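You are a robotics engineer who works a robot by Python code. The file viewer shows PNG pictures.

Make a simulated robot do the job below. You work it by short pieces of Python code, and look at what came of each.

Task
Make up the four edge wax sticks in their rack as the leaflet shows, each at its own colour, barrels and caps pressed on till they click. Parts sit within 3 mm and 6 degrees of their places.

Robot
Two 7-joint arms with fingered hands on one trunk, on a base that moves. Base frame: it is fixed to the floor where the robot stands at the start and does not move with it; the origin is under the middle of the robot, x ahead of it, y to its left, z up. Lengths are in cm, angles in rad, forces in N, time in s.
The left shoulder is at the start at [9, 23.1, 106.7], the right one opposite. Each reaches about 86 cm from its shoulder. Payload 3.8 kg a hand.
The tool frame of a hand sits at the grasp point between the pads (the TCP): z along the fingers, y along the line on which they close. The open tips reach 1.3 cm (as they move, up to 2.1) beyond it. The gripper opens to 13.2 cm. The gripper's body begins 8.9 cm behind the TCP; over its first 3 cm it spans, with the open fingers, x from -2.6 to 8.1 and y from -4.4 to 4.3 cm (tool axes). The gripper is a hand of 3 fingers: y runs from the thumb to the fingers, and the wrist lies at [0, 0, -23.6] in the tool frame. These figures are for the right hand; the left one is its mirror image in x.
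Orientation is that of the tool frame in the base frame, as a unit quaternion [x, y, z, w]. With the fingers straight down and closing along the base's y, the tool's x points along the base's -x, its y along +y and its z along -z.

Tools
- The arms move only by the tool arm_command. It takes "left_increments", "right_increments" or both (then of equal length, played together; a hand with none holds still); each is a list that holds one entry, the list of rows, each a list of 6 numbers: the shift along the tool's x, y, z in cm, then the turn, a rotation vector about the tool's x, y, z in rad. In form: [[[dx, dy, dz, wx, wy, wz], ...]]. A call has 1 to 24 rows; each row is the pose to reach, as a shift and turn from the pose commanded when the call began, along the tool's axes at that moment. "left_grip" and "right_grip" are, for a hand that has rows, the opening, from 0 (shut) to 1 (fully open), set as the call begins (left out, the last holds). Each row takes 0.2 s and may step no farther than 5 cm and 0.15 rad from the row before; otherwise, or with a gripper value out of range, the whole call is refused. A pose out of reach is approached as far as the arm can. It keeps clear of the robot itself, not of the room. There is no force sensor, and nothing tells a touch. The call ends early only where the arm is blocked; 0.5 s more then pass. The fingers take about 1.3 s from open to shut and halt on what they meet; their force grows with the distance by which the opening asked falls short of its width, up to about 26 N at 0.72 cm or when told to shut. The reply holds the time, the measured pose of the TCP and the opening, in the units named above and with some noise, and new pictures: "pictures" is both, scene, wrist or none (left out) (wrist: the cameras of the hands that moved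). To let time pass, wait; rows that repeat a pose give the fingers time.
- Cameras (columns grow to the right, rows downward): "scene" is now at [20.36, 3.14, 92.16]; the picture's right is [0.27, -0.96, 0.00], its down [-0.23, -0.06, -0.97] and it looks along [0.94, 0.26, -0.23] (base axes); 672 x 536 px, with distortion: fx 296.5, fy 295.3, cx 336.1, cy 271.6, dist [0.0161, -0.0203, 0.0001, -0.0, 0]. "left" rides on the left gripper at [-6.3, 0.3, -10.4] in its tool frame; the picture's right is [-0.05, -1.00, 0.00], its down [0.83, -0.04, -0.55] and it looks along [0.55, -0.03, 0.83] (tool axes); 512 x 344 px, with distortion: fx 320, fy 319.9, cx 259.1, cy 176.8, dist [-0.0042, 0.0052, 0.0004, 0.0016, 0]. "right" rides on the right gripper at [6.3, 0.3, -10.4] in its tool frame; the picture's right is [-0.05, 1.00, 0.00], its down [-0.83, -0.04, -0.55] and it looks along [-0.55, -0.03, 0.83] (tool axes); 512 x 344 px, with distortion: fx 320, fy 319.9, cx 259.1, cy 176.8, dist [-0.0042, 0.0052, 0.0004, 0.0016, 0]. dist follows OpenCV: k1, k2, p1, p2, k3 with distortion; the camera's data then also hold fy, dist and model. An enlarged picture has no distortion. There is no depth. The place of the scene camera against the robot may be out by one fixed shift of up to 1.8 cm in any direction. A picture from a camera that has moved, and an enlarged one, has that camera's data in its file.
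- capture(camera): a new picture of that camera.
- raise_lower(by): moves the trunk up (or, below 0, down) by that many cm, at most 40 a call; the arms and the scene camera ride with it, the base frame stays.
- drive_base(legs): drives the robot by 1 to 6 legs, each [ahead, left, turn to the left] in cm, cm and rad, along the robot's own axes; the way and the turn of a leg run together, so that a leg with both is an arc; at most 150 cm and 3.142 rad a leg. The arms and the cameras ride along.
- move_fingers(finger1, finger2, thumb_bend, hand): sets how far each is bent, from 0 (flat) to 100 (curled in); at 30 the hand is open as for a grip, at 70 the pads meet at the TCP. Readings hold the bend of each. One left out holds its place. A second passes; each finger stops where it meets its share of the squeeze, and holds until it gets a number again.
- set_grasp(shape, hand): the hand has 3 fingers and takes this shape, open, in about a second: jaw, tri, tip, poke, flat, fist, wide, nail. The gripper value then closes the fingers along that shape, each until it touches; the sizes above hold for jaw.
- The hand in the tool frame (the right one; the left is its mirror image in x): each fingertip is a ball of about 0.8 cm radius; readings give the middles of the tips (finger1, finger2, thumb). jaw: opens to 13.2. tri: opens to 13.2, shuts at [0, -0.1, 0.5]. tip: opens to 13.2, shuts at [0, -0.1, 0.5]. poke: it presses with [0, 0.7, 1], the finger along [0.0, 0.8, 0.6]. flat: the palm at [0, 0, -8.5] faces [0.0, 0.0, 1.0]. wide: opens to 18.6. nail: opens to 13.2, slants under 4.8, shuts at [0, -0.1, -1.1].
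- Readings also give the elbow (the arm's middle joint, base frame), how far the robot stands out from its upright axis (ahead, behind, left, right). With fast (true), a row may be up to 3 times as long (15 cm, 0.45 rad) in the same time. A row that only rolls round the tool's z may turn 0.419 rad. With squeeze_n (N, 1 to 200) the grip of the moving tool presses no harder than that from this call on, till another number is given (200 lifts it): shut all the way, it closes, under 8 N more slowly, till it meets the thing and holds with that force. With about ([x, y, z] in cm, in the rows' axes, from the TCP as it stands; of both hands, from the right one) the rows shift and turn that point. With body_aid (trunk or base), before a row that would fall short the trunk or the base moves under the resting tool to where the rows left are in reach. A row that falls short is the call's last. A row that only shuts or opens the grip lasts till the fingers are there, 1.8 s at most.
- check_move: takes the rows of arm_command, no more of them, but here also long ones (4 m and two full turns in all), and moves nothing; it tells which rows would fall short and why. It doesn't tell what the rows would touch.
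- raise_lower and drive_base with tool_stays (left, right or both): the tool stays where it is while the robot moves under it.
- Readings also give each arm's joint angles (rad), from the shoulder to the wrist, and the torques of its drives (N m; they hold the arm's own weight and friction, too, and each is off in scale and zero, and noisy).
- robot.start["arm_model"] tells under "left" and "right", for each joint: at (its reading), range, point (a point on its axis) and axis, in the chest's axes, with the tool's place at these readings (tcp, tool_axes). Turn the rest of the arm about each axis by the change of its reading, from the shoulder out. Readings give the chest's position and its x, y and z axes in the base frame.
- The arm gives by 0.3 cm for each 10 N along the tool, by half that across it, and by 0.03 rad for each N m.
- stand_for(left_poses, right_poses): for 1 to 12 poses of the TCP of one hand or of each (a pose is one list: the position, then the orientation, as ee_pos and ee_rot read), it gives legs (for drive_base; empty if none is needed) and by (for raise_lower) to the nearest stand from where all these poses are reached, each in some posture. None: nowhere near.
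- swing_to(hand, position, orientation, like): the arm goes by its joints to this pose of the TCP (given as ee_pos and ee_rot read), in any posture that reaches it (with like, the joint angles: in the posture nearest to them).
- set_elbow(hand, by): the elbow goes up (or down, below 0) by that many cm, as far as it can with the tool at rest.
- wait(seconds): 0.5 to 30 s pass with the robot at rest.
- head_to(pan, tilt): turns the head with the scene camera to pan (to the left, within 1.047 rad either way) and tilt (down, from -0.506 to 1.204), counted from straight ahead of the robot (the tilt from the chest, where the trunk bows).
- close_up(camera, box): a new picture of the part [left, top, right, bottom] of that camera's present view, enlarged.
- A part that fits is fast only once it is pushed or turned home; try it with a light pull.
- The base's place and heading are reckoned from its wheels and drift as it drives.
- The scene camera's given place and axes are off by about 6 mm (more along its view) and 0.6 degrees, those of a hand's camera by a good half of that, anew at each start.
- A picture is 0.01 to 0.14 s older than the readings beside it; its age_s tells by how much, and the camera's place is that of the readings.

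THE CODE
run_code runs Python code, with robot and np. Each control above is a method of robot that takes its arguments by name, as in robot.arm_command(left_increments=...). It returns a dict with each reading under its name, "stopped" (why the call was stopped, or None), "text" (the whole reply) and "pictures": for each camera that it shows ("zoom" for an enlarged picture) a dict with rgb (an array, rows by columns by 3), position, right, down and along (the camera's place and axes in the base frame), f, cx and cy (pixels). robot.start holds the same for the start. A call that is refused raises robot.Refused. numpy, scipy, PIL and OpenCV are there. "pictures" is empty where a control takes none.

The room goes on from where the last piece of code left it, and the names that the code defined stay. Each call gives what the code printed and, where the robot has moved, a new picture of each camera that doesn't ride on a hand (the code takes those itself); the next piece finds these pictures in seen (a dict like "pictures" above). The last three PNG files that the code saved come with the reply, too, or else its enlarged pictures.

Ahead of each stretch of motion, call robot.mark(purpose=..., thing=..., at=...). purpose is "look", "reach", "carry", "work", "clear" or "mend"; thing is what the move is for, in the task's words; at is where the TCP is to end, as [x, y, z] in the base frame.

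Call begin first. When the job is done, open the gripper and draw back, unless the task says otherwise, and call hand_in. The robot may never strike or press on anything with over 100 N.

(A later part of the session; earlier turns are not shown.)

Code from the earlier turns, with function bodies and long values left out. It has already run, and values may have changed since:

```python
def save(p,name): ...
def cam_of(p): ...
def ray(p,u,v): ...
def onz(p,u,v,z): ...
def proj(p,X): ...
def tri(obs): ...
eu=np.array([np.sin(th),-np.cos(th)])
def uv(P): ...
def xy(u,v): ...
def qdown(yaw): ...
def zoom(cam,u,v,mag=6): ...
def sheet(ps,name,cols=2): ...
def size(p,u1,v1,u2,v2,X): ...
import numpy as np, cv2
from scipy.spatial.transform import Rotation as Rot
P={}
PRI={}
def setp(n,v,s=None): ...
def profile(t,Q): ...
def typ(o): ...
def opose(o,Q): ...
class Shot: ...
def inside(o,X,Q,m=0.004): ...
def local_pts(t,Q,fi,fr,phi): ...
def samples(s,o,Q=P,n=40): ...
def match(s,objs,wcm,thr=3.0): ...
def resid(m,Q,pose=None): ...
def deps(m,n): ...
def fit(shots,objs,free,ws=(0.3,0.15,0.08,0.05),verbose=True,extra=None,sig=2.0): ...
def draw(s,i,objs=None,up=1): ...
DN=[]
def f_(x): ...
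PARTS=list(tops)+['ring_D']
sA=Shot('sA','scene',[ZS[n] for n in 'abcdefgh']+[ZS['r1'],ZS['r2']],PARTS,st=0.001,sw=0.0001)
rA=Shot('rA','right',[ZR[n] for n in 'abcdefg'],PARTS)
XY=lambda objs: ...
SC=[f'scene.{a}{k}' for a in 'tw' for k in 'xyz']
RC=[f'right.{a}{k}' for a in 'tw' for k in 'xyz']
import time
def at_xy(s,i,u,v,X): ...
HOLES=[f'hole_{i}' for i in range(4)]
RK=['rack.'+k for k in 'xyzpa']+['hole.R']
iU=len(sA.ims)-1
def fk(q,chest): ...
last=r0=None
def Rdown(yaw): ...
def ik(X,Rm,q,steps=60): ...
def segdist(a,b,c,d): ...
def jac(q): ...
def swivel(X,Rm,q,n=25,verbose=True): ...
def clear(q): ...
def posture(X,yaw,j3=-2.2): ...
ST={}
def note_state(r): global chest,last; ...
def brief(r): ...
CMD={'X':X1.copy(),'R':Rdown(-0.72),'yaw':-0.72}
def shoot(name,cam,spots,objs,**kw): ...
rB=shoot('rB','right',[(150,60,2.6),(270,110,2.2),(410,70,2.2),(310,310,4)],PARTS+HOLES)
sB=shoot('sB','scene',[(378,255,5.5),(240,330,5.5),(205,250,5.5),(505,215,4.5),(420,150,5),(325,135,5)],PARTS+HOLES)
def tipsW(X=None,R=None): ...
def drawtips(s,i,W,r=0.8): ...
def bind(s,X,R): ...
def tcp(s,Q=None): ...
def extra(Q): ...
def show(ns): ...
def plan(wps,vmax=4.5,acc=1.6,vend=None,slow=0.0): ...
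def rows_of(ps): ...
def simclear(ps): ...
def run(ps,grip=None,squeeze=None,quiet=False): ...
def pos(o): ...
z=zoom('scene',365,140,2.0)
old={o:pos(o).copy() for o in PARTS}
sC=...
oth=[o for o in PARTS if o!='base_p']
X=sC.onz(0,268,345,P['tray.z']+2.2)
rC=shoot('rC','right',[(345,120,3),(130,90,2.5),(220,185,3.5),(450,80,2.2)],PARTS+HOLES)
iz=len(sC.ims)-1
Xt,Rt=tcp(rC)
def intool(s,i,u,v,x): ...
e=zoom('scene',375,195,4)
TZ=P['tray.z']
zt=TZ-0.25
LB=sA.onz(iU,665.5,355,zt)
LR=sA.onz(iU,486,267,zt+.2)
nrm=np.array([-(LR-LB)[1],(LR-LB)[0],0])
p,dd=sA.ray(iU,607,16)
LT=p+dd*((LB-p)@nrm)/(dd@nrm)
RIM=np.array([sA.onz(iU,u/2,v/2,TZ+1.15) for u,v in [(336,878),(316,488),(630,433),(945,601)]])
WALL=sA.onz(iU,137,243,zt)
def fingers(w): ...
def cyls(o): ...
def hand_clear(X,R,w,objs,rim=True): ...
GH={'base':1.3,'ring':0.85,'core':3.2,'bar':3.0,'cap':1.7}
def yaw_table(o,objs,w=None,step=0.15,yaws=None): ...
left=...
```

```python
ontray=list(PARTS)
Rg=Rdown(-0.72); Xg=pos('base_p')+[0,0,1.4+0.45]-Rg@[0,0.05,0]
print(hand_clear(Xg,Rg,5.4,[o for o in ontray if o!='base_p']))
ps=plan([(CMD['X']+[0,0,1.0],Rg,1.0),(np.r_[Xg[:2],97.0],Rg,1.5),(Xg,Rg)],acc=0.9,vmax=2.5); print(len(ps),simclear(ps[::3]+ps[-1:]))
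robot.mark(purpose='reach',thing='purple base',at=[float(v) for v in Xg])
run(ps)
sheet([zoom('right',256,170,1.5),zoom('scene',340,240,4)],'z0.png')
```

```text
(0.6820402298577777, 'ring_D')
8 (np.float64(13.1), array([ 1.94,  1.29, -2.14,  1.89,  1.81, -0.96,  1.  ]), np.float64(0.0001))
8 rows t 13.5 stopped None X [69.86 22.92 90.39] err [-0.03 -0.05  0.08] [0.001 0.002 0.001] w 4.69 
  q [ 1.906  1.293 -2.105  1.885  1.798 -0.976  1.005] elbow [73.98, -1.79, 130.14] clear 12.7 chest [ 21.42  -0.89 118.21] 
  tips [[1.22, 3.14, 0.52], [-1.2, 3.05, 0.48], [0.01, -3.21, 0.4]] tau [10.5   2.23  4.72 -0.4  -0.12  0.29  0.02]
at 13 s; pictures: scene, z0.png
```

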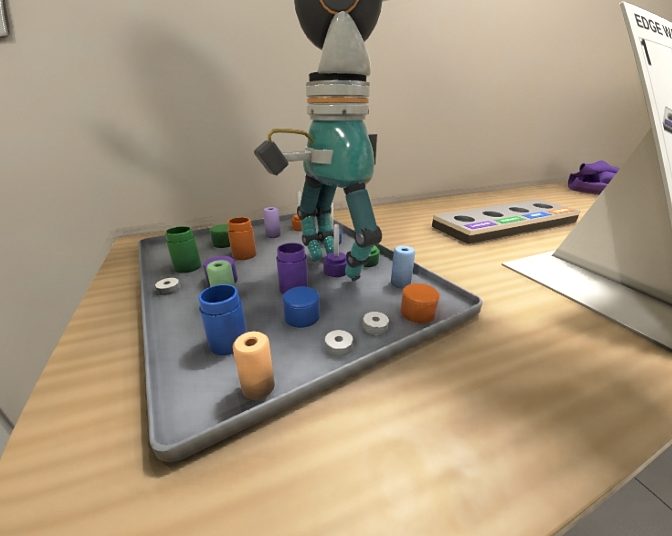

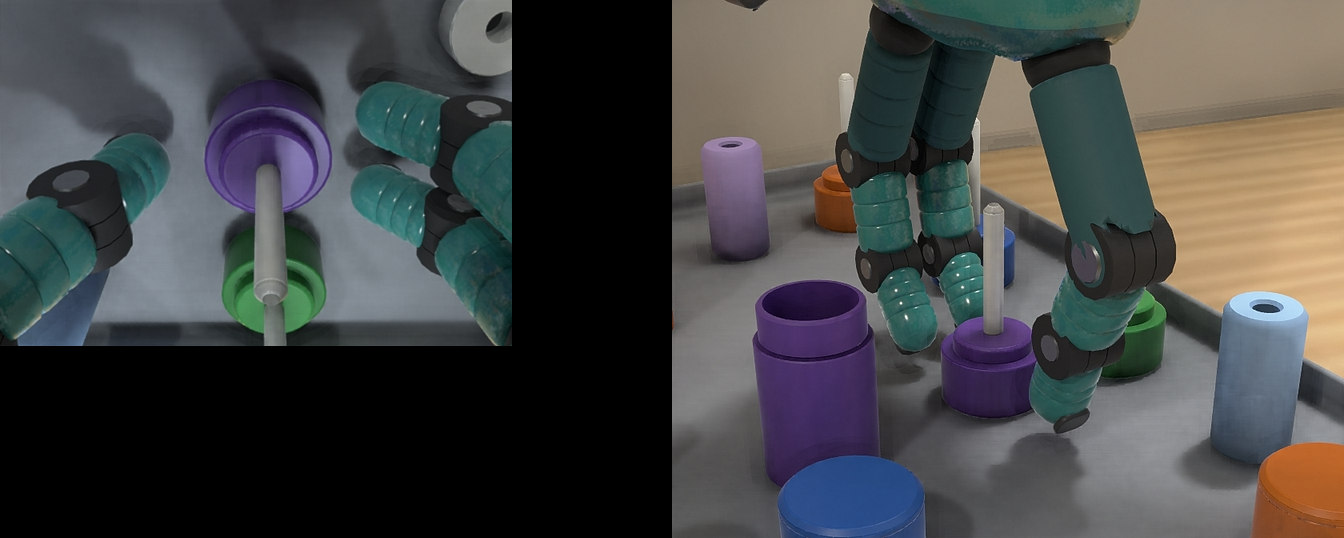

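```python
NS=[0]
def addim(s,p_): s.ims.append(p_); s.f.append(cv2.GaussianBlur(p_['rgb'].astype(np.float32),(0,0),0.8))
def finger_balls(X,R):
    T=ST['tips']; S=[]
    for k in range(3):
        t=T[k]; sg=1 if k<2 else -1; y=abs(t[1])
        dip=np.array([t[0],sg*(y+(1.4 if k<2 else 0.7+0.25*(3.72-y))),-1.35 if k<2 else -1.7]); pip=np.array([t[0],sg*((5.24-0.35*(3.35-y)) if k<2 else (5.82-0.35*(3.72-y))),-4.8])
        r0=0.82 if k<2 else 0.97
        for a in np.linspace(0,1,4): S.append((X+R@(t*(1-a)+dip*a),r0+0.25*a))
        for a in np.linspace(0.2,1,5): S.append((X+R@(dip*(1-a)+pip*a),r0+0.25+0.15*a))
        for a in np.linspace(0.2,1,5): S.append((X+R@(pip*(1-a)+np.array([t[0],sg*3.1,-8.9])*a),r0+0.35))
    return S
def aim(cam,X,span):
    "zoom picture that holds the point X with about span cm around it"
    full=(seen_full[cam]); uvp=proj(full,X)[0]; D=np.linalg.norm(X-full['position'])
    Hh=344 if cam=='right' else 536
    if not(-30<uvp[0]<(542 if cam=='right' else 700) and -30<uvp[1]<Hh+30) or (X-full['position'])@full['along']<0: return None
    return zoom(cam,uvp[0],uvp[1],float(np.clip(Hh/(span*full['f']/D),1.0,6.0)))
seen_full={}
def handshot(spots,objs):
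    NS[0]+=1; seen_full['right']=robot.capture(camera='right')['pictures']['right']
    ims=[i for i in (aim('right',np.array(X,float),sp) for X,sp in spots) if i is not None]
    s=Shot(f'r{NS[0]}','right',ims,objs); bind(s,ST['X'],ST['R']); s.balls=finger_balls(s.X,s.Rt); s.cmd=CMD['X'].copy(); return s
def sceneshot(spots,objs):
    NS[0]+=1; f=dict(robot.capture(camera='scene')['pictures']['scene']); f['position']=f['position']+(sC.pose()[0]-sC.p0); seen_full['scene']=f
    ims=[i for i in (aim('scene',np.array(X,float),sp) for X,sp in spots) if i is not None]
    s=Shot(f's{NS[0]}','scene',ims,objs,st=0.02,sw=0.0005); s.balls=finger_balls(ST['X'],ST['R']); return s
def free_obj(o):
    if o+'.z' not in P: setp(o+'.z',P['tray.z']); setp(o+'.ax',0); setp(o+'.ay',0)
    return [f'{o}.{k}' for k in ('x','y','z','ax','ay')]
def put(o,X,R=None):
    free_obj(o); P[o+'.x'],P[o+'.y'],P[o+'.z']=map(float,X)
    n=R[:,2] if R is not None else [0,0,1]; P[o+'.ax'],P[o+'.ay']=-float(n[1]),float(n[0])
robot.mark(purpose='reach',thing='purple base',at=[float(v) for v in CMD['X']])
run([(CMD['X'],CMD['R'])],grip=0,squeeze=12)
print(last['right_bend'])
h=handshot([(pos('base_p')+[0,0,2.5],6),(pos('ring_D'),5)],PARTS); s=sceneshot([(pos('base_p')+[0,0,3],9),(pos('bar_b')+[0,0,2],9)],PARTS)
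fo=free_obj('base_p')
sd,M=fit([h,s],PARTS,fo+h.names()+s.names(),ws=(0.3,0.15,0.08,0.05)); show(fo+h.names()+s.names())
Xt,Rt=tcp(h); print('in hand',Rt.T@(pos('base_p')-Xt),'tcp-cmd',Xt-CMD['X'])
sheet([draw(h,0),draw(s,0)],'z0.png')
```

```text
1 rows t 15.0 stopped None X [69.86 22.89 90.37] err [-0.03 -0.08  0.06] [-0.001 -0.002 -0.001] w 2.58 
  q [ 1.906  1.293 -2.107  1.885  1.796 -0.974  1.005] elbow [73.98, -1.79, 130.14] clear 12.6 chest [ 21.43  -0.88 118.2 ] 
  tips [[1.12, 2.02, 0.53], [-1.17, 2.0, 0.54], [-0.02, -2.03, 0.46]] tau [10.76  1.82  4.92 -0.61 -0.08  0.26  0.02]
[63.0, 63.0, 62.0]
fit: n 824 median |r| px 0.28 inliers 0.97
{'base_p.x': (69.9, 0.014), 'base_p.y': (22.959, 0.011), 'base_p.z': (88.494, 0.012), 'base_p.ax': (-0.011, 0.003), 'base_p.ay': (0.005, 0.004), 'r1.tx': (-0.013, 0.018), 'r1.ty': (-0.104, 0.018), 'r1.tz': (-0.04, 0.018), 'r1.wx': (-0.001, 0.001), 'r1.wy': (0.0, 0.001), 'r1.wz': (0.0, 0.001), 's2.tx': (0.001, 0.008), 's2.ty': (-0.0, 0.009), 's2.tz': (0.006, 0.011), 's2.wx': (-0.0, 0.0), 's2.wy': (0.0, 0.0), 's2.wz': (-0.0, 0.0)}
in hand [0.06983455 0.18755938 1.8128559 ] tcp-cmd [-0.05902682 -0.19509863 -0.00683364]
at 15 s; pictures: scene, z0.png
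```

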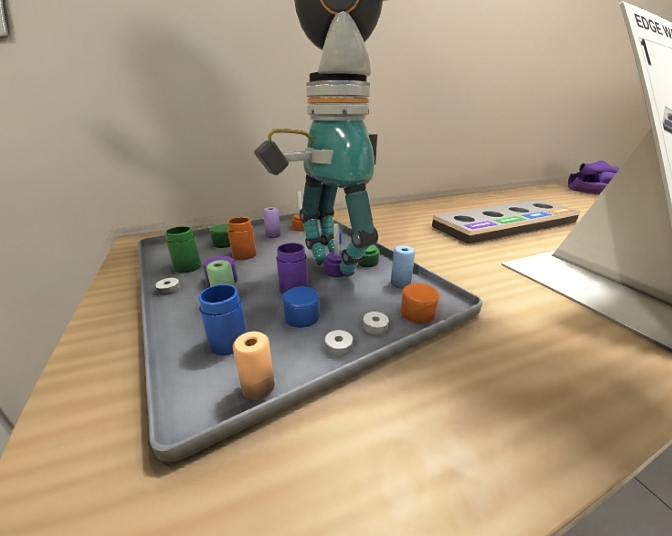

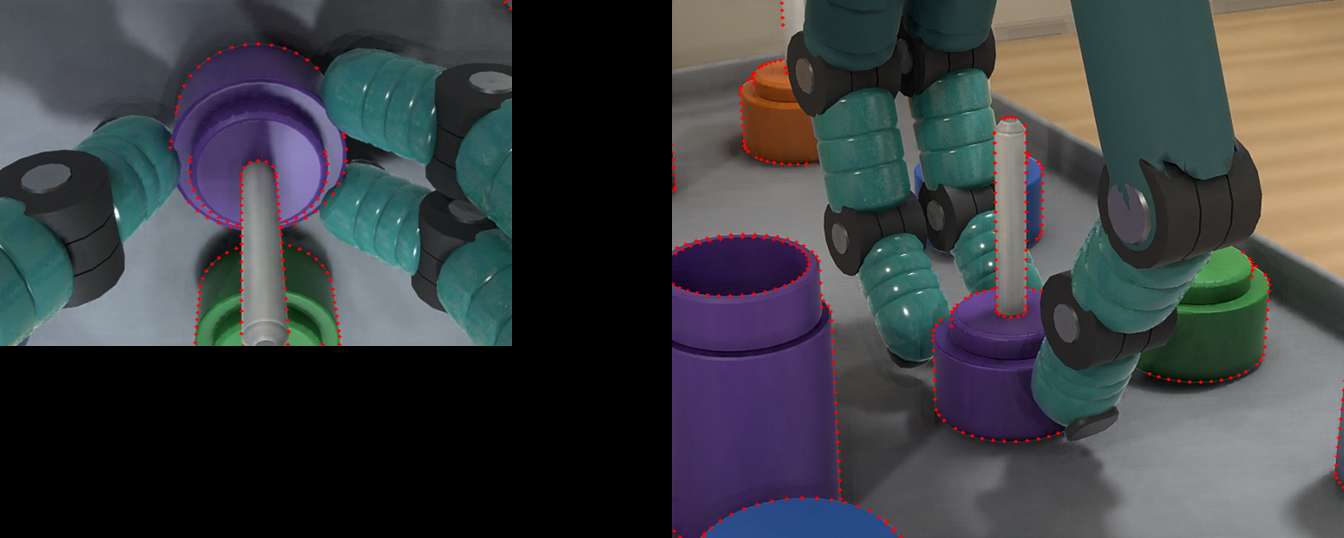

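```python
def inhand(o,h):
    Xt,Rt=tcp(h); c,R=opose(o,P); return Rt.T@(c-Xt),Rt.T@R
HELD={'o':'base_p'}; HELD['t'],HELD['R']=inhand('base_p',h)
ontray.remove('base_p')
YR=-0.5
def carry(foot,yaw=YR,zsafe=98.0,**kw):
    R=Rdown(yaw); X=np.array(foot)-R@HELD['t']
    ps=plan([(np.r_[CMD['X'][:2],zsafe+1.5],CMD['R'],2.0),(np.r_[X[:2],max(zsafe+1.0,X[2]+1.5)],R,3.0),(X,R)],**kw); return ps
ps=carry(pos('hole_0')+[0,0,0.9]); print(len(ps),simclear(ps[::2]+ps[-1:])); print(np.round([p[0] for p in ps],1))
robot.mark(purpose='carry',thing='purple base',at=[float(v) for v in ps[-1][0]-[0,0,1.4]])
run(ps)
def predict_held():
    put(HELD['o'],ST['X']+ST['R']@HELD['t'],ST['R']@HELD['R'])
predict_held()
h=handshot([(pos('base_p')+[0,0,1.5],6),(pos('hole_0'),5),(pos('hole_1'),5),(pos('hole_2'),7)],PARTS+HOLES); s=sceneshot([(pos('base_p')+[0,0,2],10),(pos('hole_2'),10),(pos('bar_b')+[0,0,2],9)],PARTS+HOLES)
sheet([draw(h,0),draw(h,1),draw(s,0),draw(h,2)],'z0.png')
save(zoom('scene',560,90,2.5),'z1.png')
```

```text
12 (np.float64(9.4), array([ 1.88,  1.74, -2.19,  1.56,  1.93, -1.11, -0.  ]), np.float64(0.0))
[[69.9 23.  91.2]
 [69.9 23.  93.5]
 [69.9 23.  97.2]
 [72.  21.2 99.4]
 [75.2 18.5 99.4]
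 [78.5 15.8 99.3]
 [81.8 13.  99.2]
 [85.  10.3 99.1]
 [88.3  7.6 98.9]
 [89.9  6.3 96.2]
 [89.9  6.3 93.9]
 [89.9  6.3 93.1]]
12 rows t 17.7 stopped None X [89.99  6.2  93.22] err [ 0.1  -0.08  0.14] [-0.005  0.003 -0.001] w 2.55 
  q [ 1.812  1.73  -2.122  1.539  1.932 -1.133 -0.014] elbow [74.39, -16.38, 128.73] clear 9.3 chest [ 21.37  -0.82 118.32] 
  tips [[1.12, 2.02, 0.53], [-1.17, 2.0, 0.54], [0.05, -1.92, 0.4]] tau [ 7.18  1.31  5.28 -1.05 -0.1   0.25  0.03]
at 18 s; pictures: scene, z0.png, z1.png
```

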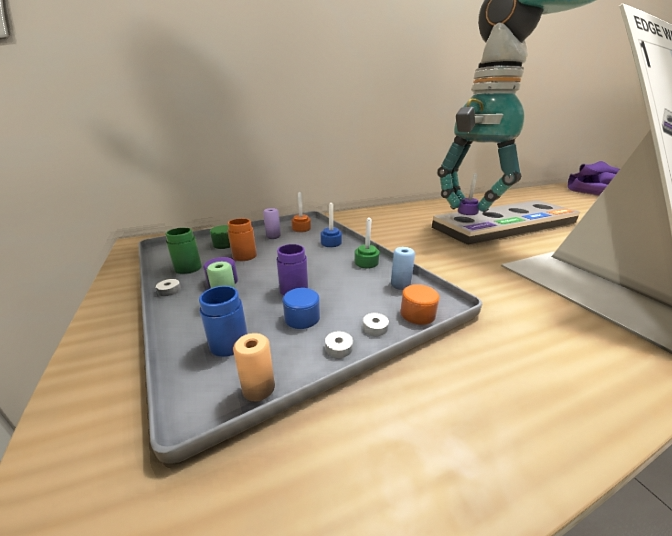

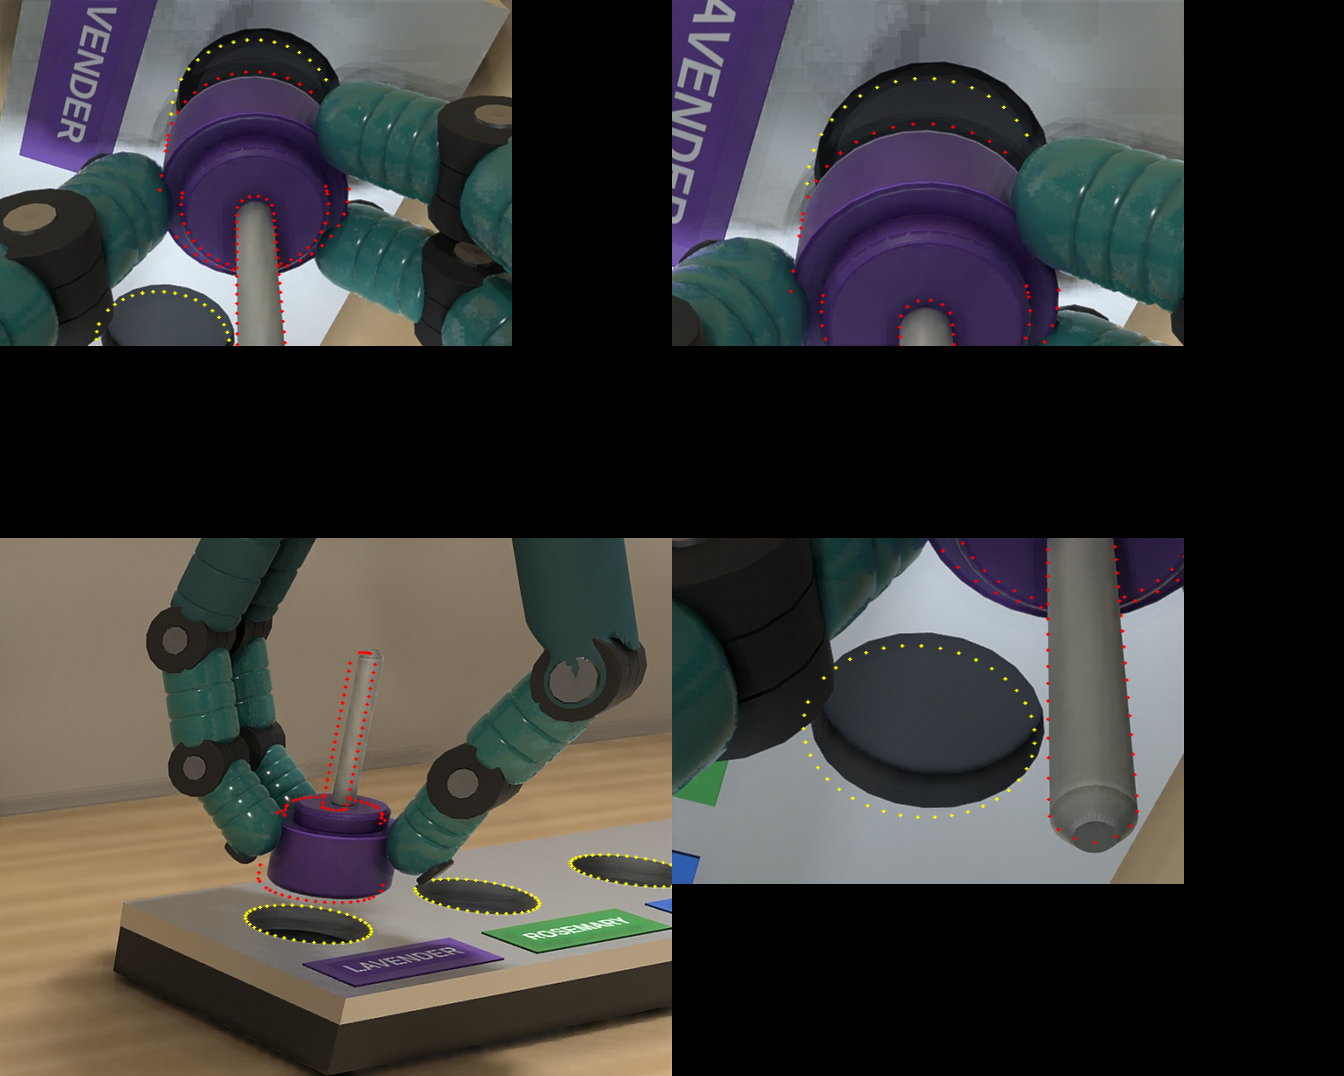

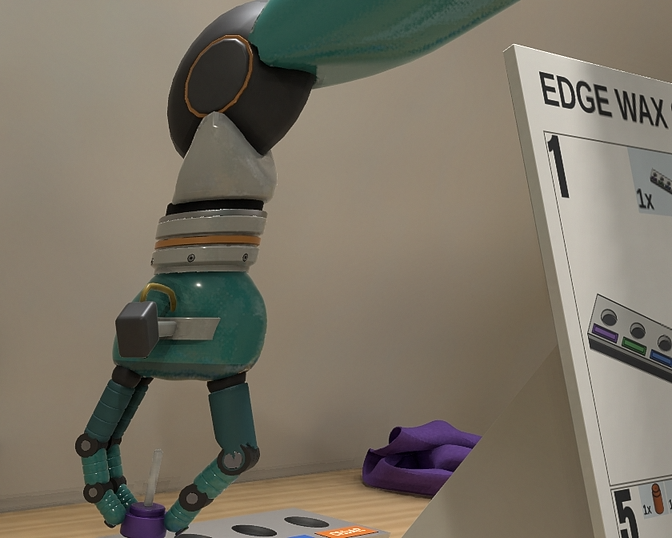

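```python
for s_ in (sA,rA,rB,sB,sC,rC): s_.objs=[o for o in s_.objs if o!='base_p']
for k in 'xyz': PRI[f'sC.t{k}']=(0,0.02); PRI[f'sC.w{k}']=(0,0.0005); PRI[f'sB.t{k}']=(0,0.02); PRI[f'sB.w{k}']=(0,0.0005)
fo=free_obj('base_p')
fit([h],HOLES,h.names()[:3],ws=(0.4,0.25,0.12)); fit([h,s],['base_p'],fo,ws=(0.4,0.25,0.12))
CAL=[sA,rA,rB,sB,sC,rC,h,s]
ALL=XY(ontray)+SC+RC+DN+['tray.z']+RK[:-1]+sum([x.names() for x in CAL[1:]],[])+fo
t0=time.time(); sd,M=fit(CAL,PARTS+HOLES,ALL,ws=(0.12,0.08,0.05),extra=extra); print(time.time()-t0)
show(['base.R','base.Hp','tray.z']+SC+RC+RK+fo)
for x in (rA,rB,rC,h): print(x.name,[round(float(P[n]),3) for n in x.names()])
print('offset to hole',pos('hole_0')-pos('base_p'),'tcp-cmd',tcp(h)[0]-CMD['X'],'in hand',inhand('base_p',h)[0])
sheet([draw(h,0),draw(h,1),draw(s,0),draw(h,2)],'z0.png')
```

```text
fit: n 144 median |r| px 0.27 inliers 0.99
fit: n 350 median |r| px 0.54 inliers 0.88
fit: n 16238 median |r| px 0.21 inliers 0.97
18.679386615753174
{'base.R': (1.586, 0.004), 'base.Hp': (6.185, 0.018), 'tray.z': (88.546, 0.057), 'scene.tx': (-1.564, 0.07), 'scene.ty': (-0.672, 0.049), 'scene.tz': (0.557, 0.058), 'scene.wx': (0.003, 0.0), 'scene.wy': (-0.002, 0.002), 'scene.wz': (-0.003, 0.001), 'right.tx': (-0.004, 0.034), 'right.ty': (-0.233, 0.028), 'right.tz': (0.216, 0.035), 'right.wx': (0.001, 0.001), 'right.wy': (0.003, 0.001), 'right.wz': (-0.005, 0.002), 'rack.x': (95.826, 0.076), 'rack.y': (-0.841, 0.068), 'rack.z': (90.445, 0.054), 'rack.p': (6.395, 0.014), 'rack.a': (-0.895, 0.002), 'hole.R': (1.64, 0.004), 'base_p.x': (90.091, 0.063), 'base_p.y': (6.302, 0.056), 'base_p.z': (91.568, 0.053), 'base_p.ax': (-0.025, 0.002), 'base_p.ay': (-0.003, 0.004)}
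rA [-0.047, 0.032, -0.013, 0.0, 0.0, 0.0]
rB [0.02, 0.045, 0.004, 0.0, 0.001, 0.0]
rC [-0.008, -0.04, -0.031, 0.0, -0.001, -0.0]
r3 [0.034, -0.041, 0.039, -0.001, -0.0, -0.0]
offset to hole [-0.26385512  0.34356109 -1.12356272] tcp-cmd [ 0.16232419 -0.19525703  0.2045243 ] in hand [0.06726155 0.22344104 1.71409465]
at 18 s; pictures: z0.png
```

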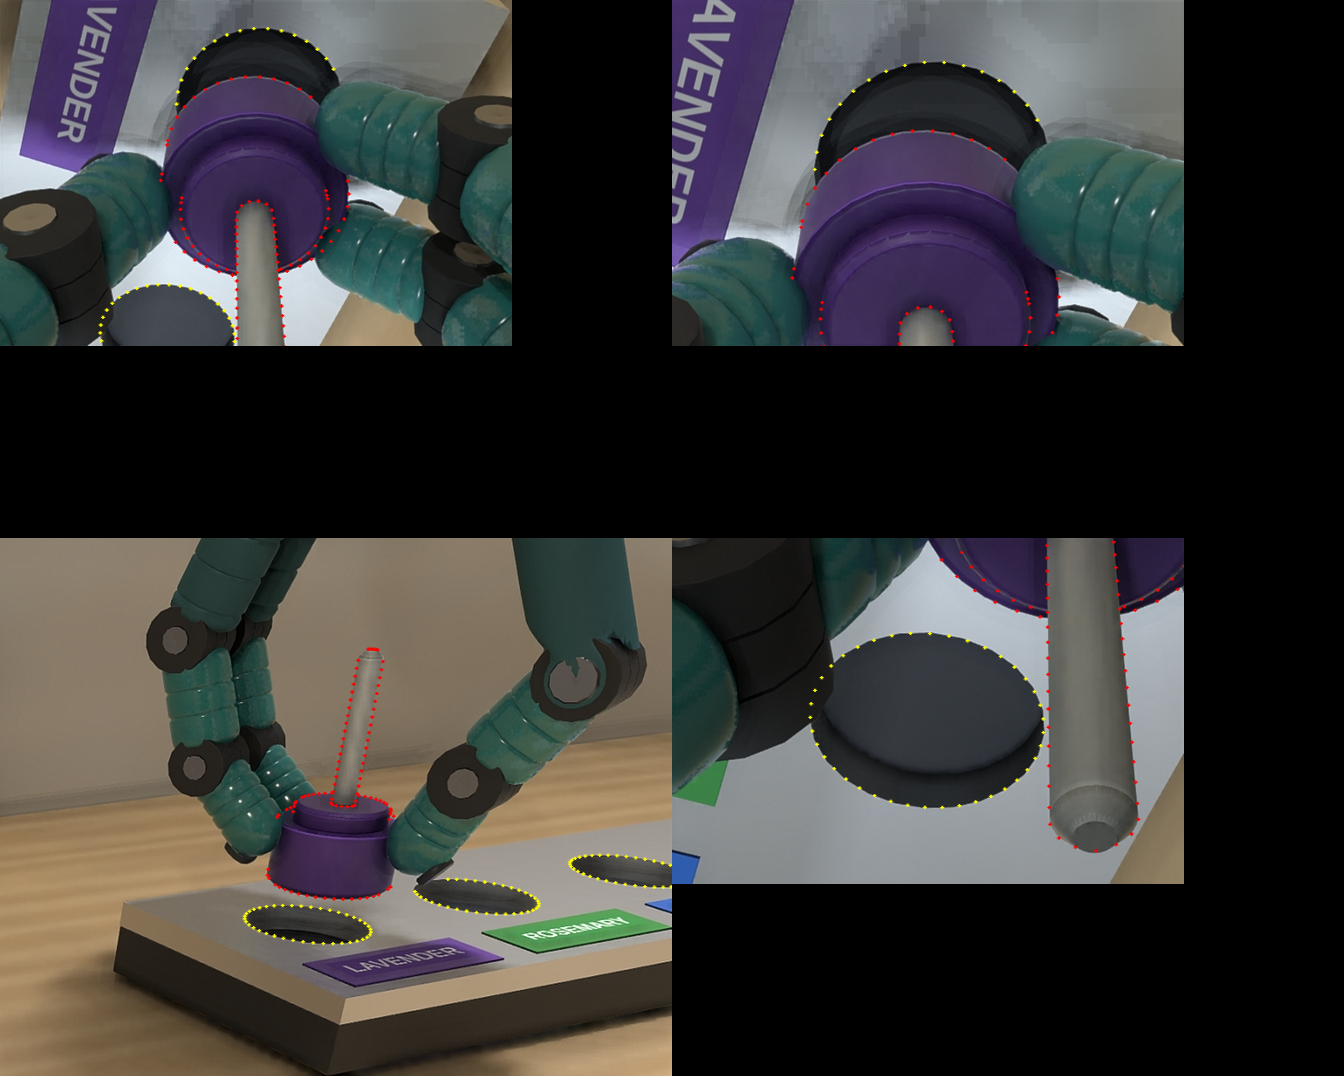

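```python
A_=h.onz(2,263,269,P['rack.z']); p_,d_=h.ray(2,263,235); e_=(A_-pos('hole_1'))[:2]; e_/=np.linalg.norm(e_)
t_=((A_-p_)[:2]@e_)/(d_[:2]@e_); print('hole depth',P['rack.z']-(p_+t_*d_)[2])
def corrected(o,foot,gain_tilt=1.0):
    "commanded pose that brings the held part upright with its foot at `foot`"
    c,R=opose(o,P); n=R[:,2]; w=np.cross(n,[0,0,1.])*gain_tilt; W=Rot.from_rotvec(w).as_matrix()
    return np.array(foot)+W@(CMD['X']-c), W@CMD['R']
def look_held(target_spots,objs,ws=(0.25,0.12,0.06,0.04),span=6,zc=1.5,draw_it=True):
    o=HELD['o']; put(o,CMD['X']+BIAS[0]+CMD['R']@HELD['t'],CMD['R']@HELD['R'])
    h=handshot([(pos(o)+[0,0,zc],span)]+target_spots,objs); s=sceneshot([(pos(o)+[0,0,zc-0.5],9),(pos('hole_2')+[0,0,1],10)],objs)
    st=[k for k in objs if k!=o]; fo=free_obj(o)
    fit([h],st,h.names()[:3],ws=ws[:3],verbose=False)
    Xt,Rt=tcp(h); put(o,Xt+Rt@HELD['t'],Rt@HELD['R'])
    sd,M=fit([h,s],objs,fo+h.names()+s.names(),ws=ws)
    HELD['t'],HELD['R']=inhand(o,h); BIAS[0]=tcp(h)[0]-CMD['X']
    print(o,pos(o).round(2),'tilt',round(P[o+'.ax'],3),round(P[o+'.ay'],3),'sd',[round(float(sd[n]),3) for n in fo],'in hand',HELD['t'].round(2),'bias',BIAS[0].round(2))
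    if draw_it: sheet([draw(h,0),draw(s,0)],'z0.png')
    return h,s
BIAS=[tcp(h)[0]-CMD['X']]; HELD['t'],HELD['R']=inhand('base_p',h)
X,R=corrected('base_p',pos('hole_0')+[0,0,0.2])
run(plan([(X,R)],acc=0.5))
h,s=look_held([(pos('hole_1'),5),(pos('hole_2'),7)],['base_p']+HOLES)
print('offset',(pos('hole_0')-pos('base_p')).round(3))
```

```text
hole depth 0.7048142595638041
3 rows t 18.6 stopped None X [89.59  6.42 92.33] err [-0.04 -0.17  0.17] [-0.004 -0.002 -0.001] w 2.55 
  q [ 1.792  1.738 -2.122  1.566  1.934 -1.08  -0.003] elbow [74.41, -16.29, 128.49] clear 8.6 chest [ 21.36  -0.82 118.32] 
  tips [[1.12, 2.02, 0.53], [-1.17, 2.0, 0.54], [0.05, -1.92, 0.4]] tau [ 6.71  0.76  5.19 -1.44  0.15  0.27 -0.05]
fit: n 596 median |r| px 0.17 inliers 0.99
base_p [89.67  6.65 90.62] tilt 0.003 -0.004 sd [0.019, 0.011, 0.012, 0.002, 0.004] in hand [0.04 0.22 1.75] bias [-0.02 -0.18  0.21]
offset [ 0.155 -0.009 -0.177]
at 19 s; pictures: scene, z0.png
```

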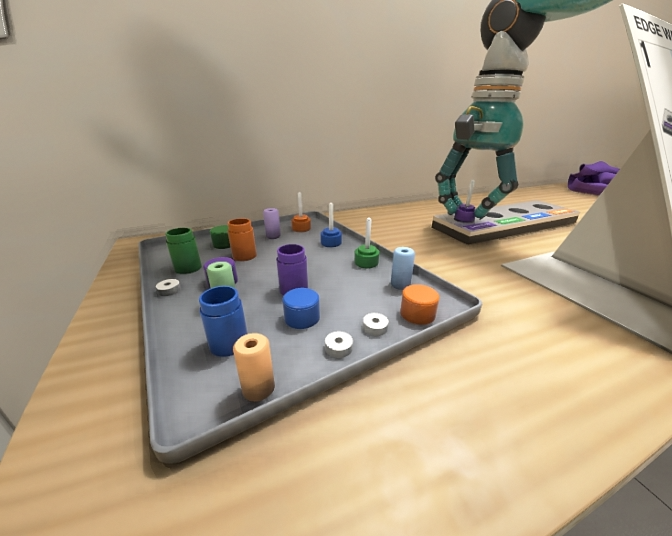

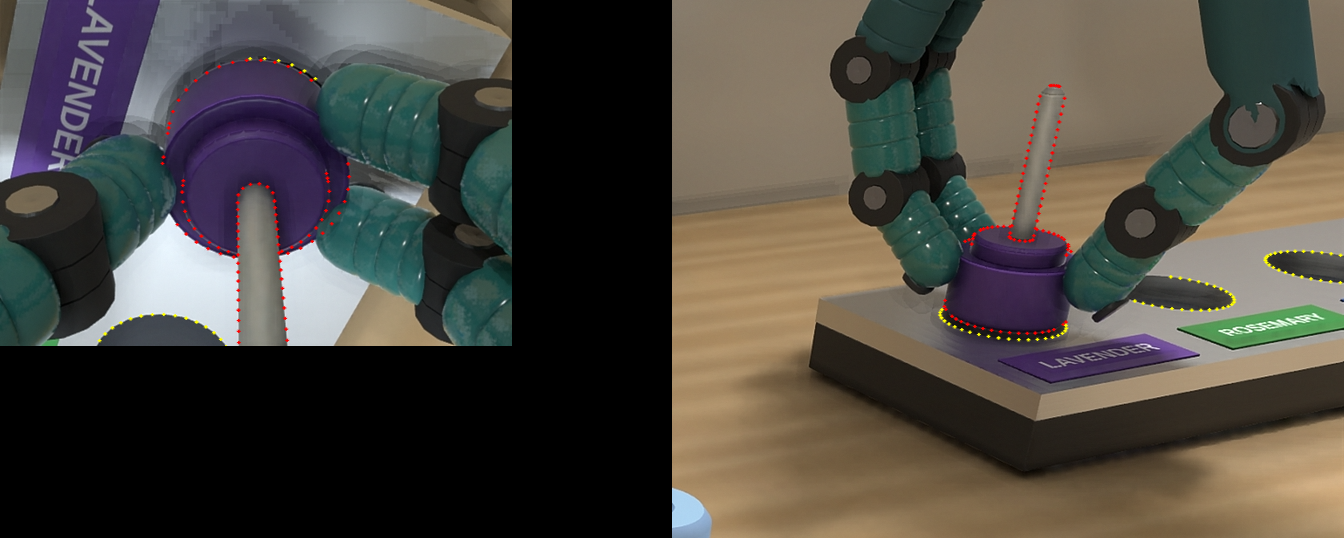

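```python
X,R=corrected('base_p',pos('hole_0')+[0,0,-0.25],0.5)
run([(np.r_[X[:2],CMD['X'][2]-0.05],R),(X+[0,0,0.15],R),(X,R)])
h,s=look_held([(pos('hole_1'),5),(pos('hole_2'),7)],['base_p']+HOLES)
print('offset',(pos('hole_0')-pos('base_p')).round(3))
```

```text
3 rows t 19.6 stopped None X [89.9   6.42 91.79] err [ 0.12 -0.16  0.06] [-0.005 -0.005 -0.001] w 2.56 
  q [ 1.777  1.724 -2.124  1.552  1.943 -1.068 -0.012] elbow [74.42, -15.95, 128.57] clear 8.4 chest [ 21.36  -0.84 118.32] 
  tips [[1.12, 2.02, 0.53], [-1.17, 2.0, 0.54], [0.05, -1.92, 0.4]] tau [ 8.05  1.35  5.72 -1.07  0.12  0.49  0.02]
fit: n 537 median |r| px 0.15 inliers 0.98
base_p [89.89  6.7  90.08] tilt 0.003 -0.009 sd [0.02, 0.013, 0.013, 0.003, 0.004] in hand [0.04 0.2  1.72] bias [ 0.04 -0.11  0.07]
offset [-0.06  -0.055  0.362]
at 20 s; pictures: scene, z0.png
```

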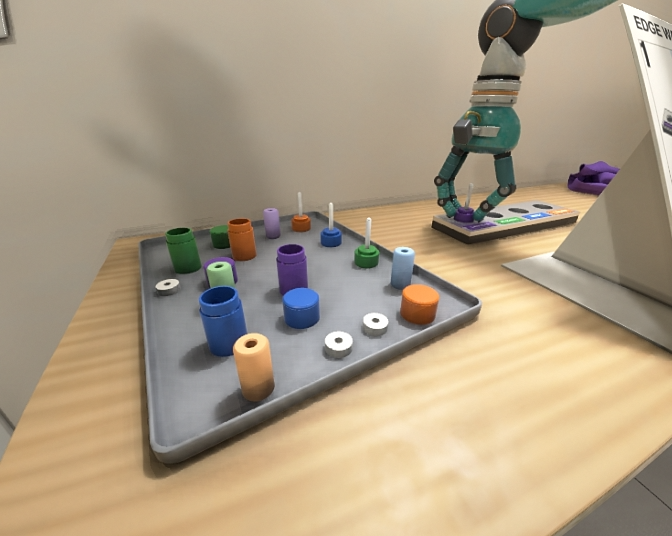

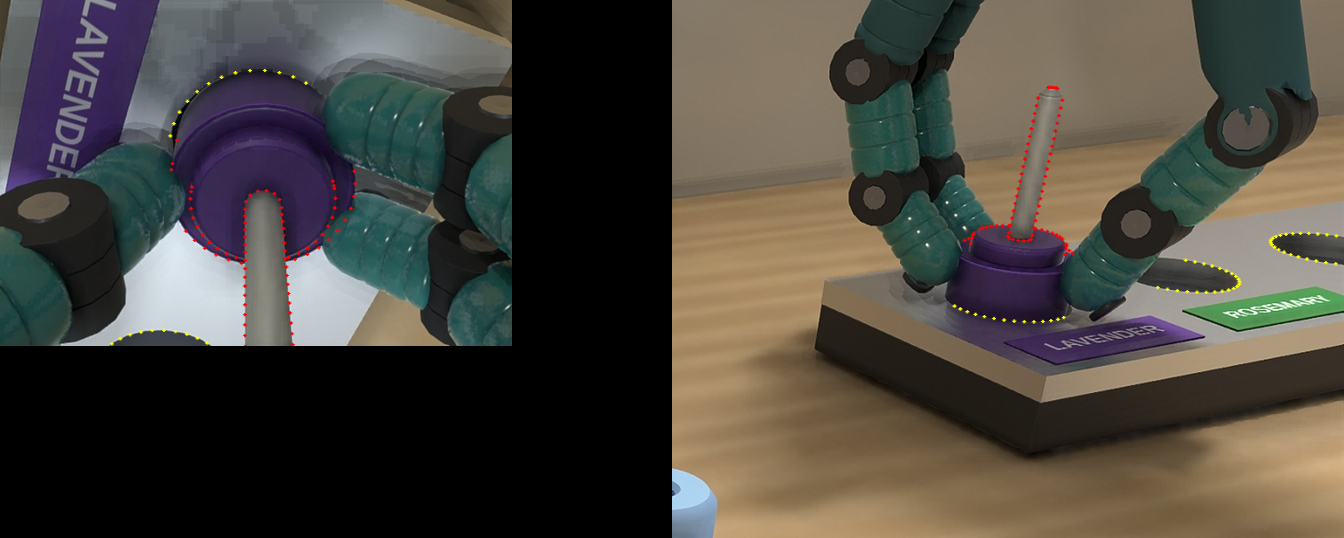

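```python
robot.mark(purpose='clear',thing='purple base',at=[float(v) for v in CMD['X']])
run([(CMD['X'],CMD['R'])],grip=4.2/13.2)
def settle_check(o,guess,objs,spots=(),zc=1.5,span=6,draw_it=True):
    put(o,guess)
    h=handshot([(pos(o)+[0,0,zc],span)]+list(spots),objs); s=sceneshot([(pos(o)+[0,0,zc],9),(pos('hole_2')+[0,0,1],10)],objs); fo=free_obj(o)
    st=[k for k in objs if k!=o]
    fit([h],st,h.names()[:3],ws=(0.25,0.12),verbose=False)
    sd,M=fit([h,s],objs,fo+h.names()+s.names(),ws=(0.3,0.15,0.08,0.04))
    print(o,pos(o).round(2),'vs guess',(pos(o)-guess).round(2),'tilt',round(P[o+'.ax'],3),round(P[o+'.ay'],3))
    if draw_it: sheet([draw(h,0),draw(s,0)],'z0.png')
    return h,s
h,s=settle_check('base_p',pos('hole_0')-[0,0,0.7],['base_p']+HOLES,[(pos('hole_1'),5)])
GH['base']=1.5
for o in ('base_g','base_b','base_o'): print(o,' '.join(f'{y}:{c:.1f}{n[-3:]}' for y,c,n in yaw_table(o,ontray,yaws=np.arange(-1.3,0.4,0.15))))
```

```text
1 rows t 20.7 stopped None X [89.83  6.54 91.98] err [ 0.05 -0.04  0.25] [ 0.002 -0.005 -0.001] w 4.25 
  q [ 1.777  1.724 -2.122  1.552  1.943 -1.066 -0.012] elbow [74.13, -16.04, 128.61] clear 8.5 chest [ 21.36  -0.83 118.32] 
  tips [[1.21, 2.91, 0.53], [-1.17, 2.75, 0.43], [0.05, -2.97, 0.37]] tau [ 7.05  1.35  5.2  -1.23  0.01  0.18 -0.01]
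fit: n 486 median |r| px 0.15 inliers 0.96
base_p [89.9   6.68 89.75] vs guess [0.08 0.04 0.  ] tilt -0.001 -0.003
base_g -1.3:-0.1rim -1.15:0.2rim -1.0:0.1e_b -0.85:-0.2e_b -0.7:-0.2e_b -0.55:-0.0e_b -0.4:0.4e_b -0.25:0.7rim -0.1:0.3rim 0.05:0.0rim 0.2:-0.2rim 0.35:-0.4rim
base_b -1.3:0.5rim -1.15:0.8rim -1.0:1.1rim -0.85:1.1e_g -0.7:0.9e_g -0.55:1.0e_g -0.4:1.5e_g -0.25:1.3rim -0.1:0.9rim 0.05:0.6rim 0.2:0.3rim 0.35:0.1rim
base_o -1.3:1.1rim -1.15:1.0rim -1.0:1.0rim -0.85:1.1rim -0.7:0.9e_b -0.55:0.9e_b -0.4:1.0rim -0.25:1.1rim -0.1:1.1rim 0.05:1.1e_p 0.2:0.5e_p 0.35:-0.2e_p
at 21 s; pictures: scene, z0.png
```

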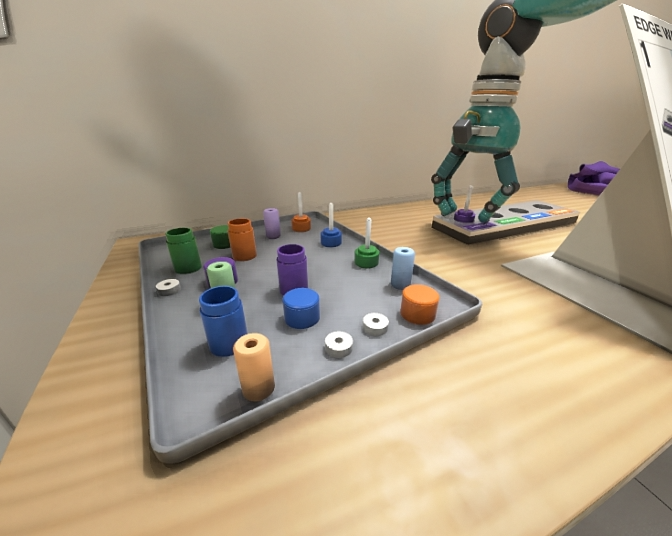

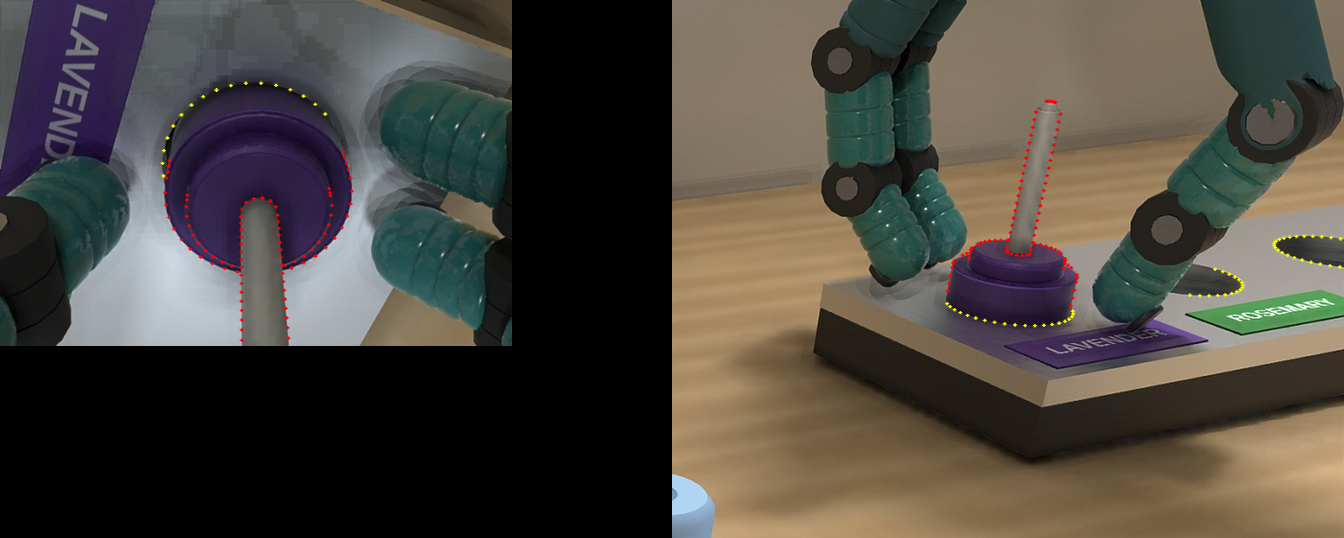

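```python
inrack=['base_p']
def support(shots,o):
    n=g=0
    for s_ in shots:
        for m in match(s_,[o],0.08):
            r_=resid(m,P); g+=(np.abs(r_)<max(1.5,0.035*m['sc'])).sum()
        if o in s_.objs:
            X=samples(s_,o)[3]
            if len(X):
                for i,im in enumerate(s_.ims):
                    q=s_.pix(i,X); Hh,Ww=im['rgb'].shape[:2]; n+=((q[:,0]>10)&(q[:,0]<Ww-10)&(q[:,1]>10)&(q[:,1]<Hh-10)).sum()
    return round(float(g/max(n,1)),2),int(n)
def grasp_pose(o,yaw,dy=0.15):
    R=Rdown(yaw); return pos(o)+[0,0,GH[typ(o)]+0.47]-R@[0,dy,0],R
def look_tray(o,ws=(0.3,0.15,0.08,0.05),draw_it=True):
    objs=list(ontray); c=pos(o).copy(); near=sorted([k for k in objs if k!=o],key=lambda k:np.linalg.norm(pos(k)-c))
    hh=P[typ(o)+'.H']/2
    h=handshot([(c+[0,0,hh],7)]+[(pos(k)+[0,0,1],8) for k in near[:3]],objs); s=sceneshot([(c+[0,0,hh+1],10)],objs)
    fit([h],objs,h.names()[:3],ws=ws[:3],verbose=False)
    sd,M=fit([h,s],objs,XY([o])+h.names()+s.names(),ws=ws[1:],verbose=False)
    BIAS[0]=tcp(h)[0]-CMD['X']; sup=support([h,s],o); mv=(pos(o)-c)[:2]
    print(o,'moved',mv.round(2),'support',sup,'bias',BIAS[0].round(2),'in tool',(CMD['R'].T@(pos(o)-tcp(h)[0])).round(2))
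    if draw_it: sheet([draw(h,0),draw(s,0)],'z0.png')
    if sup[0]<0.55 or np.linalg.norm(mv)>0.4:
        P[o+'.x'],P[o+'.y']=c[:2]; raise RuntimeError('part not where expected')
    return h,s
NAMES={'p':'purple','g':'green','b':'blue','o':'orange'}; KIND={'base':'base','core':'wax core','bar':'barrel','cap':'cap'}
def words(o): return 'white ring' if typ(o)=='ring' else NAMES[o[-1]]+' '+KIND[typ(o)]
def approach(o,yaw,zsafe,zhover,w=None,grip_now=False):
    X,R=grasp_pose(o,yaw); robot.mark(purpose='reach',thing=words(o),at=[float(v) for v in X])
    Xh=np.r_[X[:2],zhover]
    ps=plan([(np.r_[CMD['X'][:2],zsafe+1.0],CMD['R'],2.0),(np.r_[X[:2],max(zsafe,zhover+1)],R,3.0),(Xh,R)])
    c=simclear(ps[::3]+ps[-1:]); assert c[0]>7 and c[2]<1e-3,c
    run(ps,grip=None if w is None else w/13.2); ST['yaw']=yaw
    return look_tray(o)
def descend(o,check=True):
    X,R=grasp_pose(o,ST['yaw']); b=BIAS[0]*[0.7,0.7,0]+[0,0,0.05]
    run(plan([(X-b,R)],acc=1.0,vmax=2.5))
    if check: return look_tray(o)
def close_on(o,squeeze):
    run([(CMD['X'],CMD['R'])],grip=0,squeeze=squeeze)
    objs=list(ontray); c=pos(o).copy(); near=sorted([k for k in objs if k!=o],key=lambda k:np.linalg.norm(pos(k)-c)); hh=P[typ(o)+'.H']/2
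    h=handshot([(c+[0,0,hh+0.5],7)]+[(pos(k)+[0,0,1],8) for k in near[:2]],objs); s=sceneshot([(c+[0,0,hh+1],10)],objs); fo=free_obj(o)
    fit([h,s],objs,fo+h.names()+s.names(),ws=(0.3,0.15,0.08,0.05),verbose=False)
    HELD['o']=o; HELD['t'],HELD['R']=inhand(o,h); ontray.remove(o)
    print('held',o,'shift',(pos(o)-c).round(2),'tilt',round(P[o+'.ax'],3),round(P[o+'.ay'],3),'in hand',HELD['t'].round(2),'support',support([h,s],o))
    sheet([draw(h,0),draw(s,0)],'z1.png'); return h,s
h,s=approach('base_g',-0.28,98.3,96.8)
```

```text
10 rows t 23.2 stopped None X [73.6  19.83 96.64] err [ 0.2   0.05 -0.16] [ 0.     0.002 -0.001] w 4.26 
  q [ 2.014  1.501 -2.051  1.911  1.854 -1.162  0.417] elbow [74.76, -8.11, 131.29] clear 13.6 chest [ 21.58  -0.67 118.09] 
  tips [[1.21, 2.91, 0.53], [-1.23, 2.9, 0.46], [0.05, -2.97, 0.37]] tau [ 9.05  0.86  5.65 -0.8   0.08  0.24 -0.05]
base_g moved [0. 0.] support (0.98, 265) bias [ 0.04  0.   -0.19] in tool [0.03 0.14 8.07]
at 23 s; pictures: scene, z0.png
```

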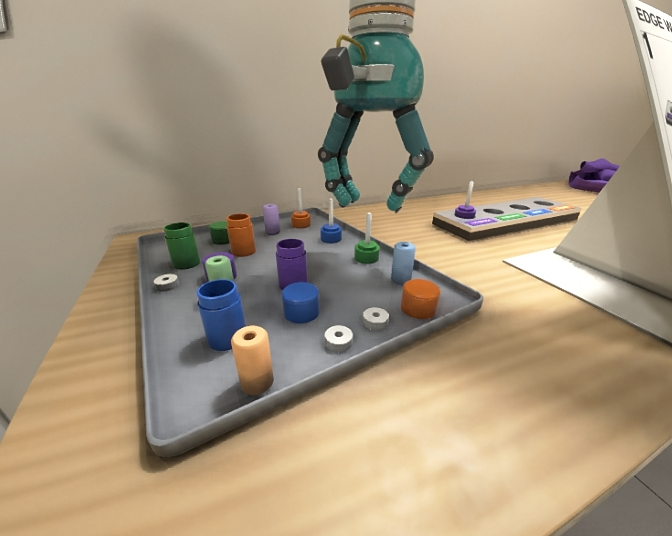

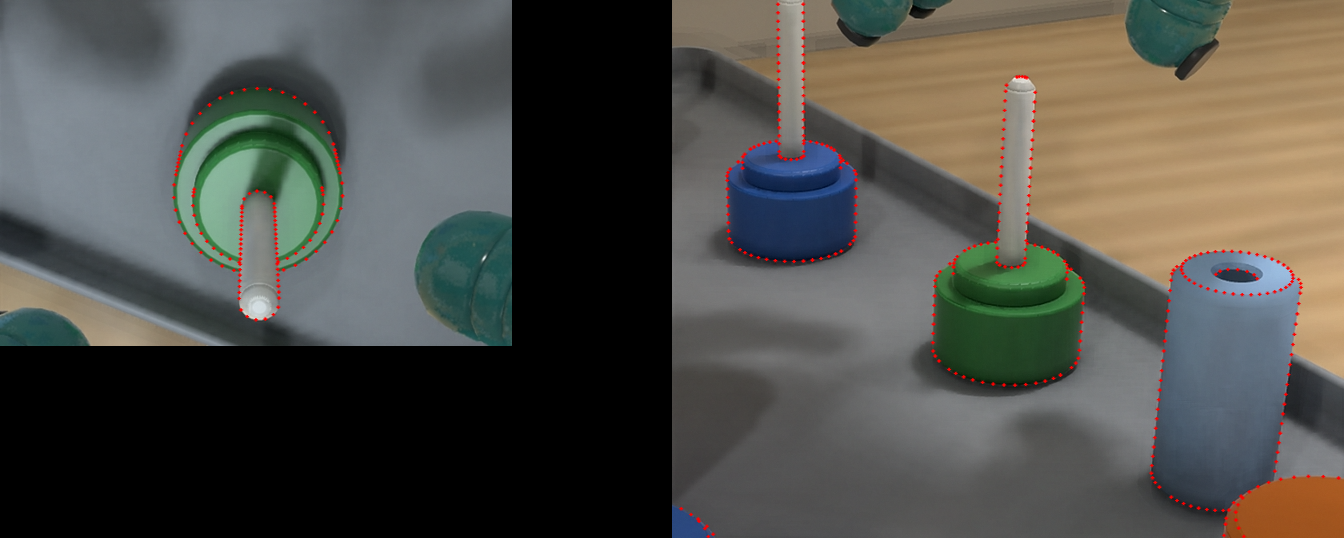

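```python
h,s=descend('base_g')
h,s=close_on('base_g',12)
def to_rack(foot,zsafe,zend,spots,**kw):
    o=HELD['o']; R=Rdown(YR)
    n=(R@HELD['R'])[:,2]; R=Rot.from_rotvec(np.cross(n,[0,0,1.])).as_matrix()@R
    X=np.array(foot)-R@HELD['t']-np.array([0.03,-0.12,0.12])
    ps=plan([(np.r_[CMD['X'][:2],zsafe+1.0],CMD['R'],2.0),(np.r_[X[:2],max(zsafe,X[2]+1.5)],R,2.5),(X,R)],vend=0.8,slow=0.3)
    c=simclear(ps[::3]+ps[-1:]); assert c[0]>7 and c[2]<1e-3,c
    robot.mark(purpose='carry',thing=words(o),at=[float(X[0]),float(X[1]),float(zend+HELD['t'][2])])
    run(ps); BIAS[0]=ST['X']-CMD['X']
    return look_held(spots,[o]+inrack+HOLES,**kw)
h,s=to_rack(pos('hole_1')+[0,0,0.7],99.5,P['rack.z']-0.4,[(pos('hole_1'),5),(pos('hole_2'),5),(pos('base_p')+[0,0,2],7)])
print('offset',(pos('hole_1')-pos('base_g')).round(3))
```

```text
5 rows t 24.5 stopped None X [73.35 19.79 90.45] err [-0.03  0.01 -0.02] [ 0.     0.002 -0.001] w 4.26 
  q [ 1.876  1.438 -2.066  1.897  1.772 -1.019  0.457] elbow [75.09, -5.67, 129.17] clear 10.5 chest [ 21.56  -0.7  118.1 ] 
  tips [[1.21, 2.91, 0.53], [-1.23, 2.9, 0.46], [0.05, -2.97, 0.37]] tau [ 9.66  1.57  5.21 -0.65  0.11  0.22 -0.04]
base_g moved [-0.  0.] support (0.99, 336) bias [-0.06 -0.01 -0.02] in tool [-0.07  0.18  1.9 ]
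1 rows t 26.1 stopped None X [73.35 19.8  90.48] err [-0.03  0.02  0.01] [ 0.     0.002 -0.001] w 2.6 
  q [ 1.876  1.438 -2.066  1.899  1.772 -1.021  0.457] elbow [75.09, -5.67, 129.17] clear 10.5 chest [ 21.56  -0.69 118.09] 
  tips [[1.16, 2.01, 0.47], [-1.22, 2.22, 0.5], [-0.05, -2.0, 0.4]] tau [ 9.51  1.45  5.18 -0.51  0.01  0.19 -0.01]
held base_g shift [0.03 0.1  0.07] tilt -0.01 0.016 in hand [-0.07  0.26  1.86] support (0.95, 250)
13 rows t 29.1 stopped None X [93.62  1.8  92.63] err [ 0.04  0.23 -0.25] [0.001 0.002 0.001] w 2.59 
  q [ 1.689  1.791 -2.046  1.447  1.958 -1.115 -0.175] elbow [74.16, -18.23, 128.14] clear 8.2 chest [ 21.43  -0.9  118.28] 
  tips [[1.16, 2.01, 0.47], [-1.22, 2.22, 0.5], [-0.05, -2.0, 0.4]] tau [ 6.58  2.35  5.11 -1.1  -0.09  0.25  0.03]
fit: n 942 median |r| px 0.23 inliers 0.97
base_g [93.84  2.02 90.79] tilt -0.002 0.003 sd [0.01, 0.007, 0.01, 0.002, 0.003] in hand [-0.08  0.29  1.86] bias [ 0.03  0.23 -0.25]
offset [-0.015 -0.37  -0.343]
at 29 s; pictures: scene, z1.png, z0.png
```

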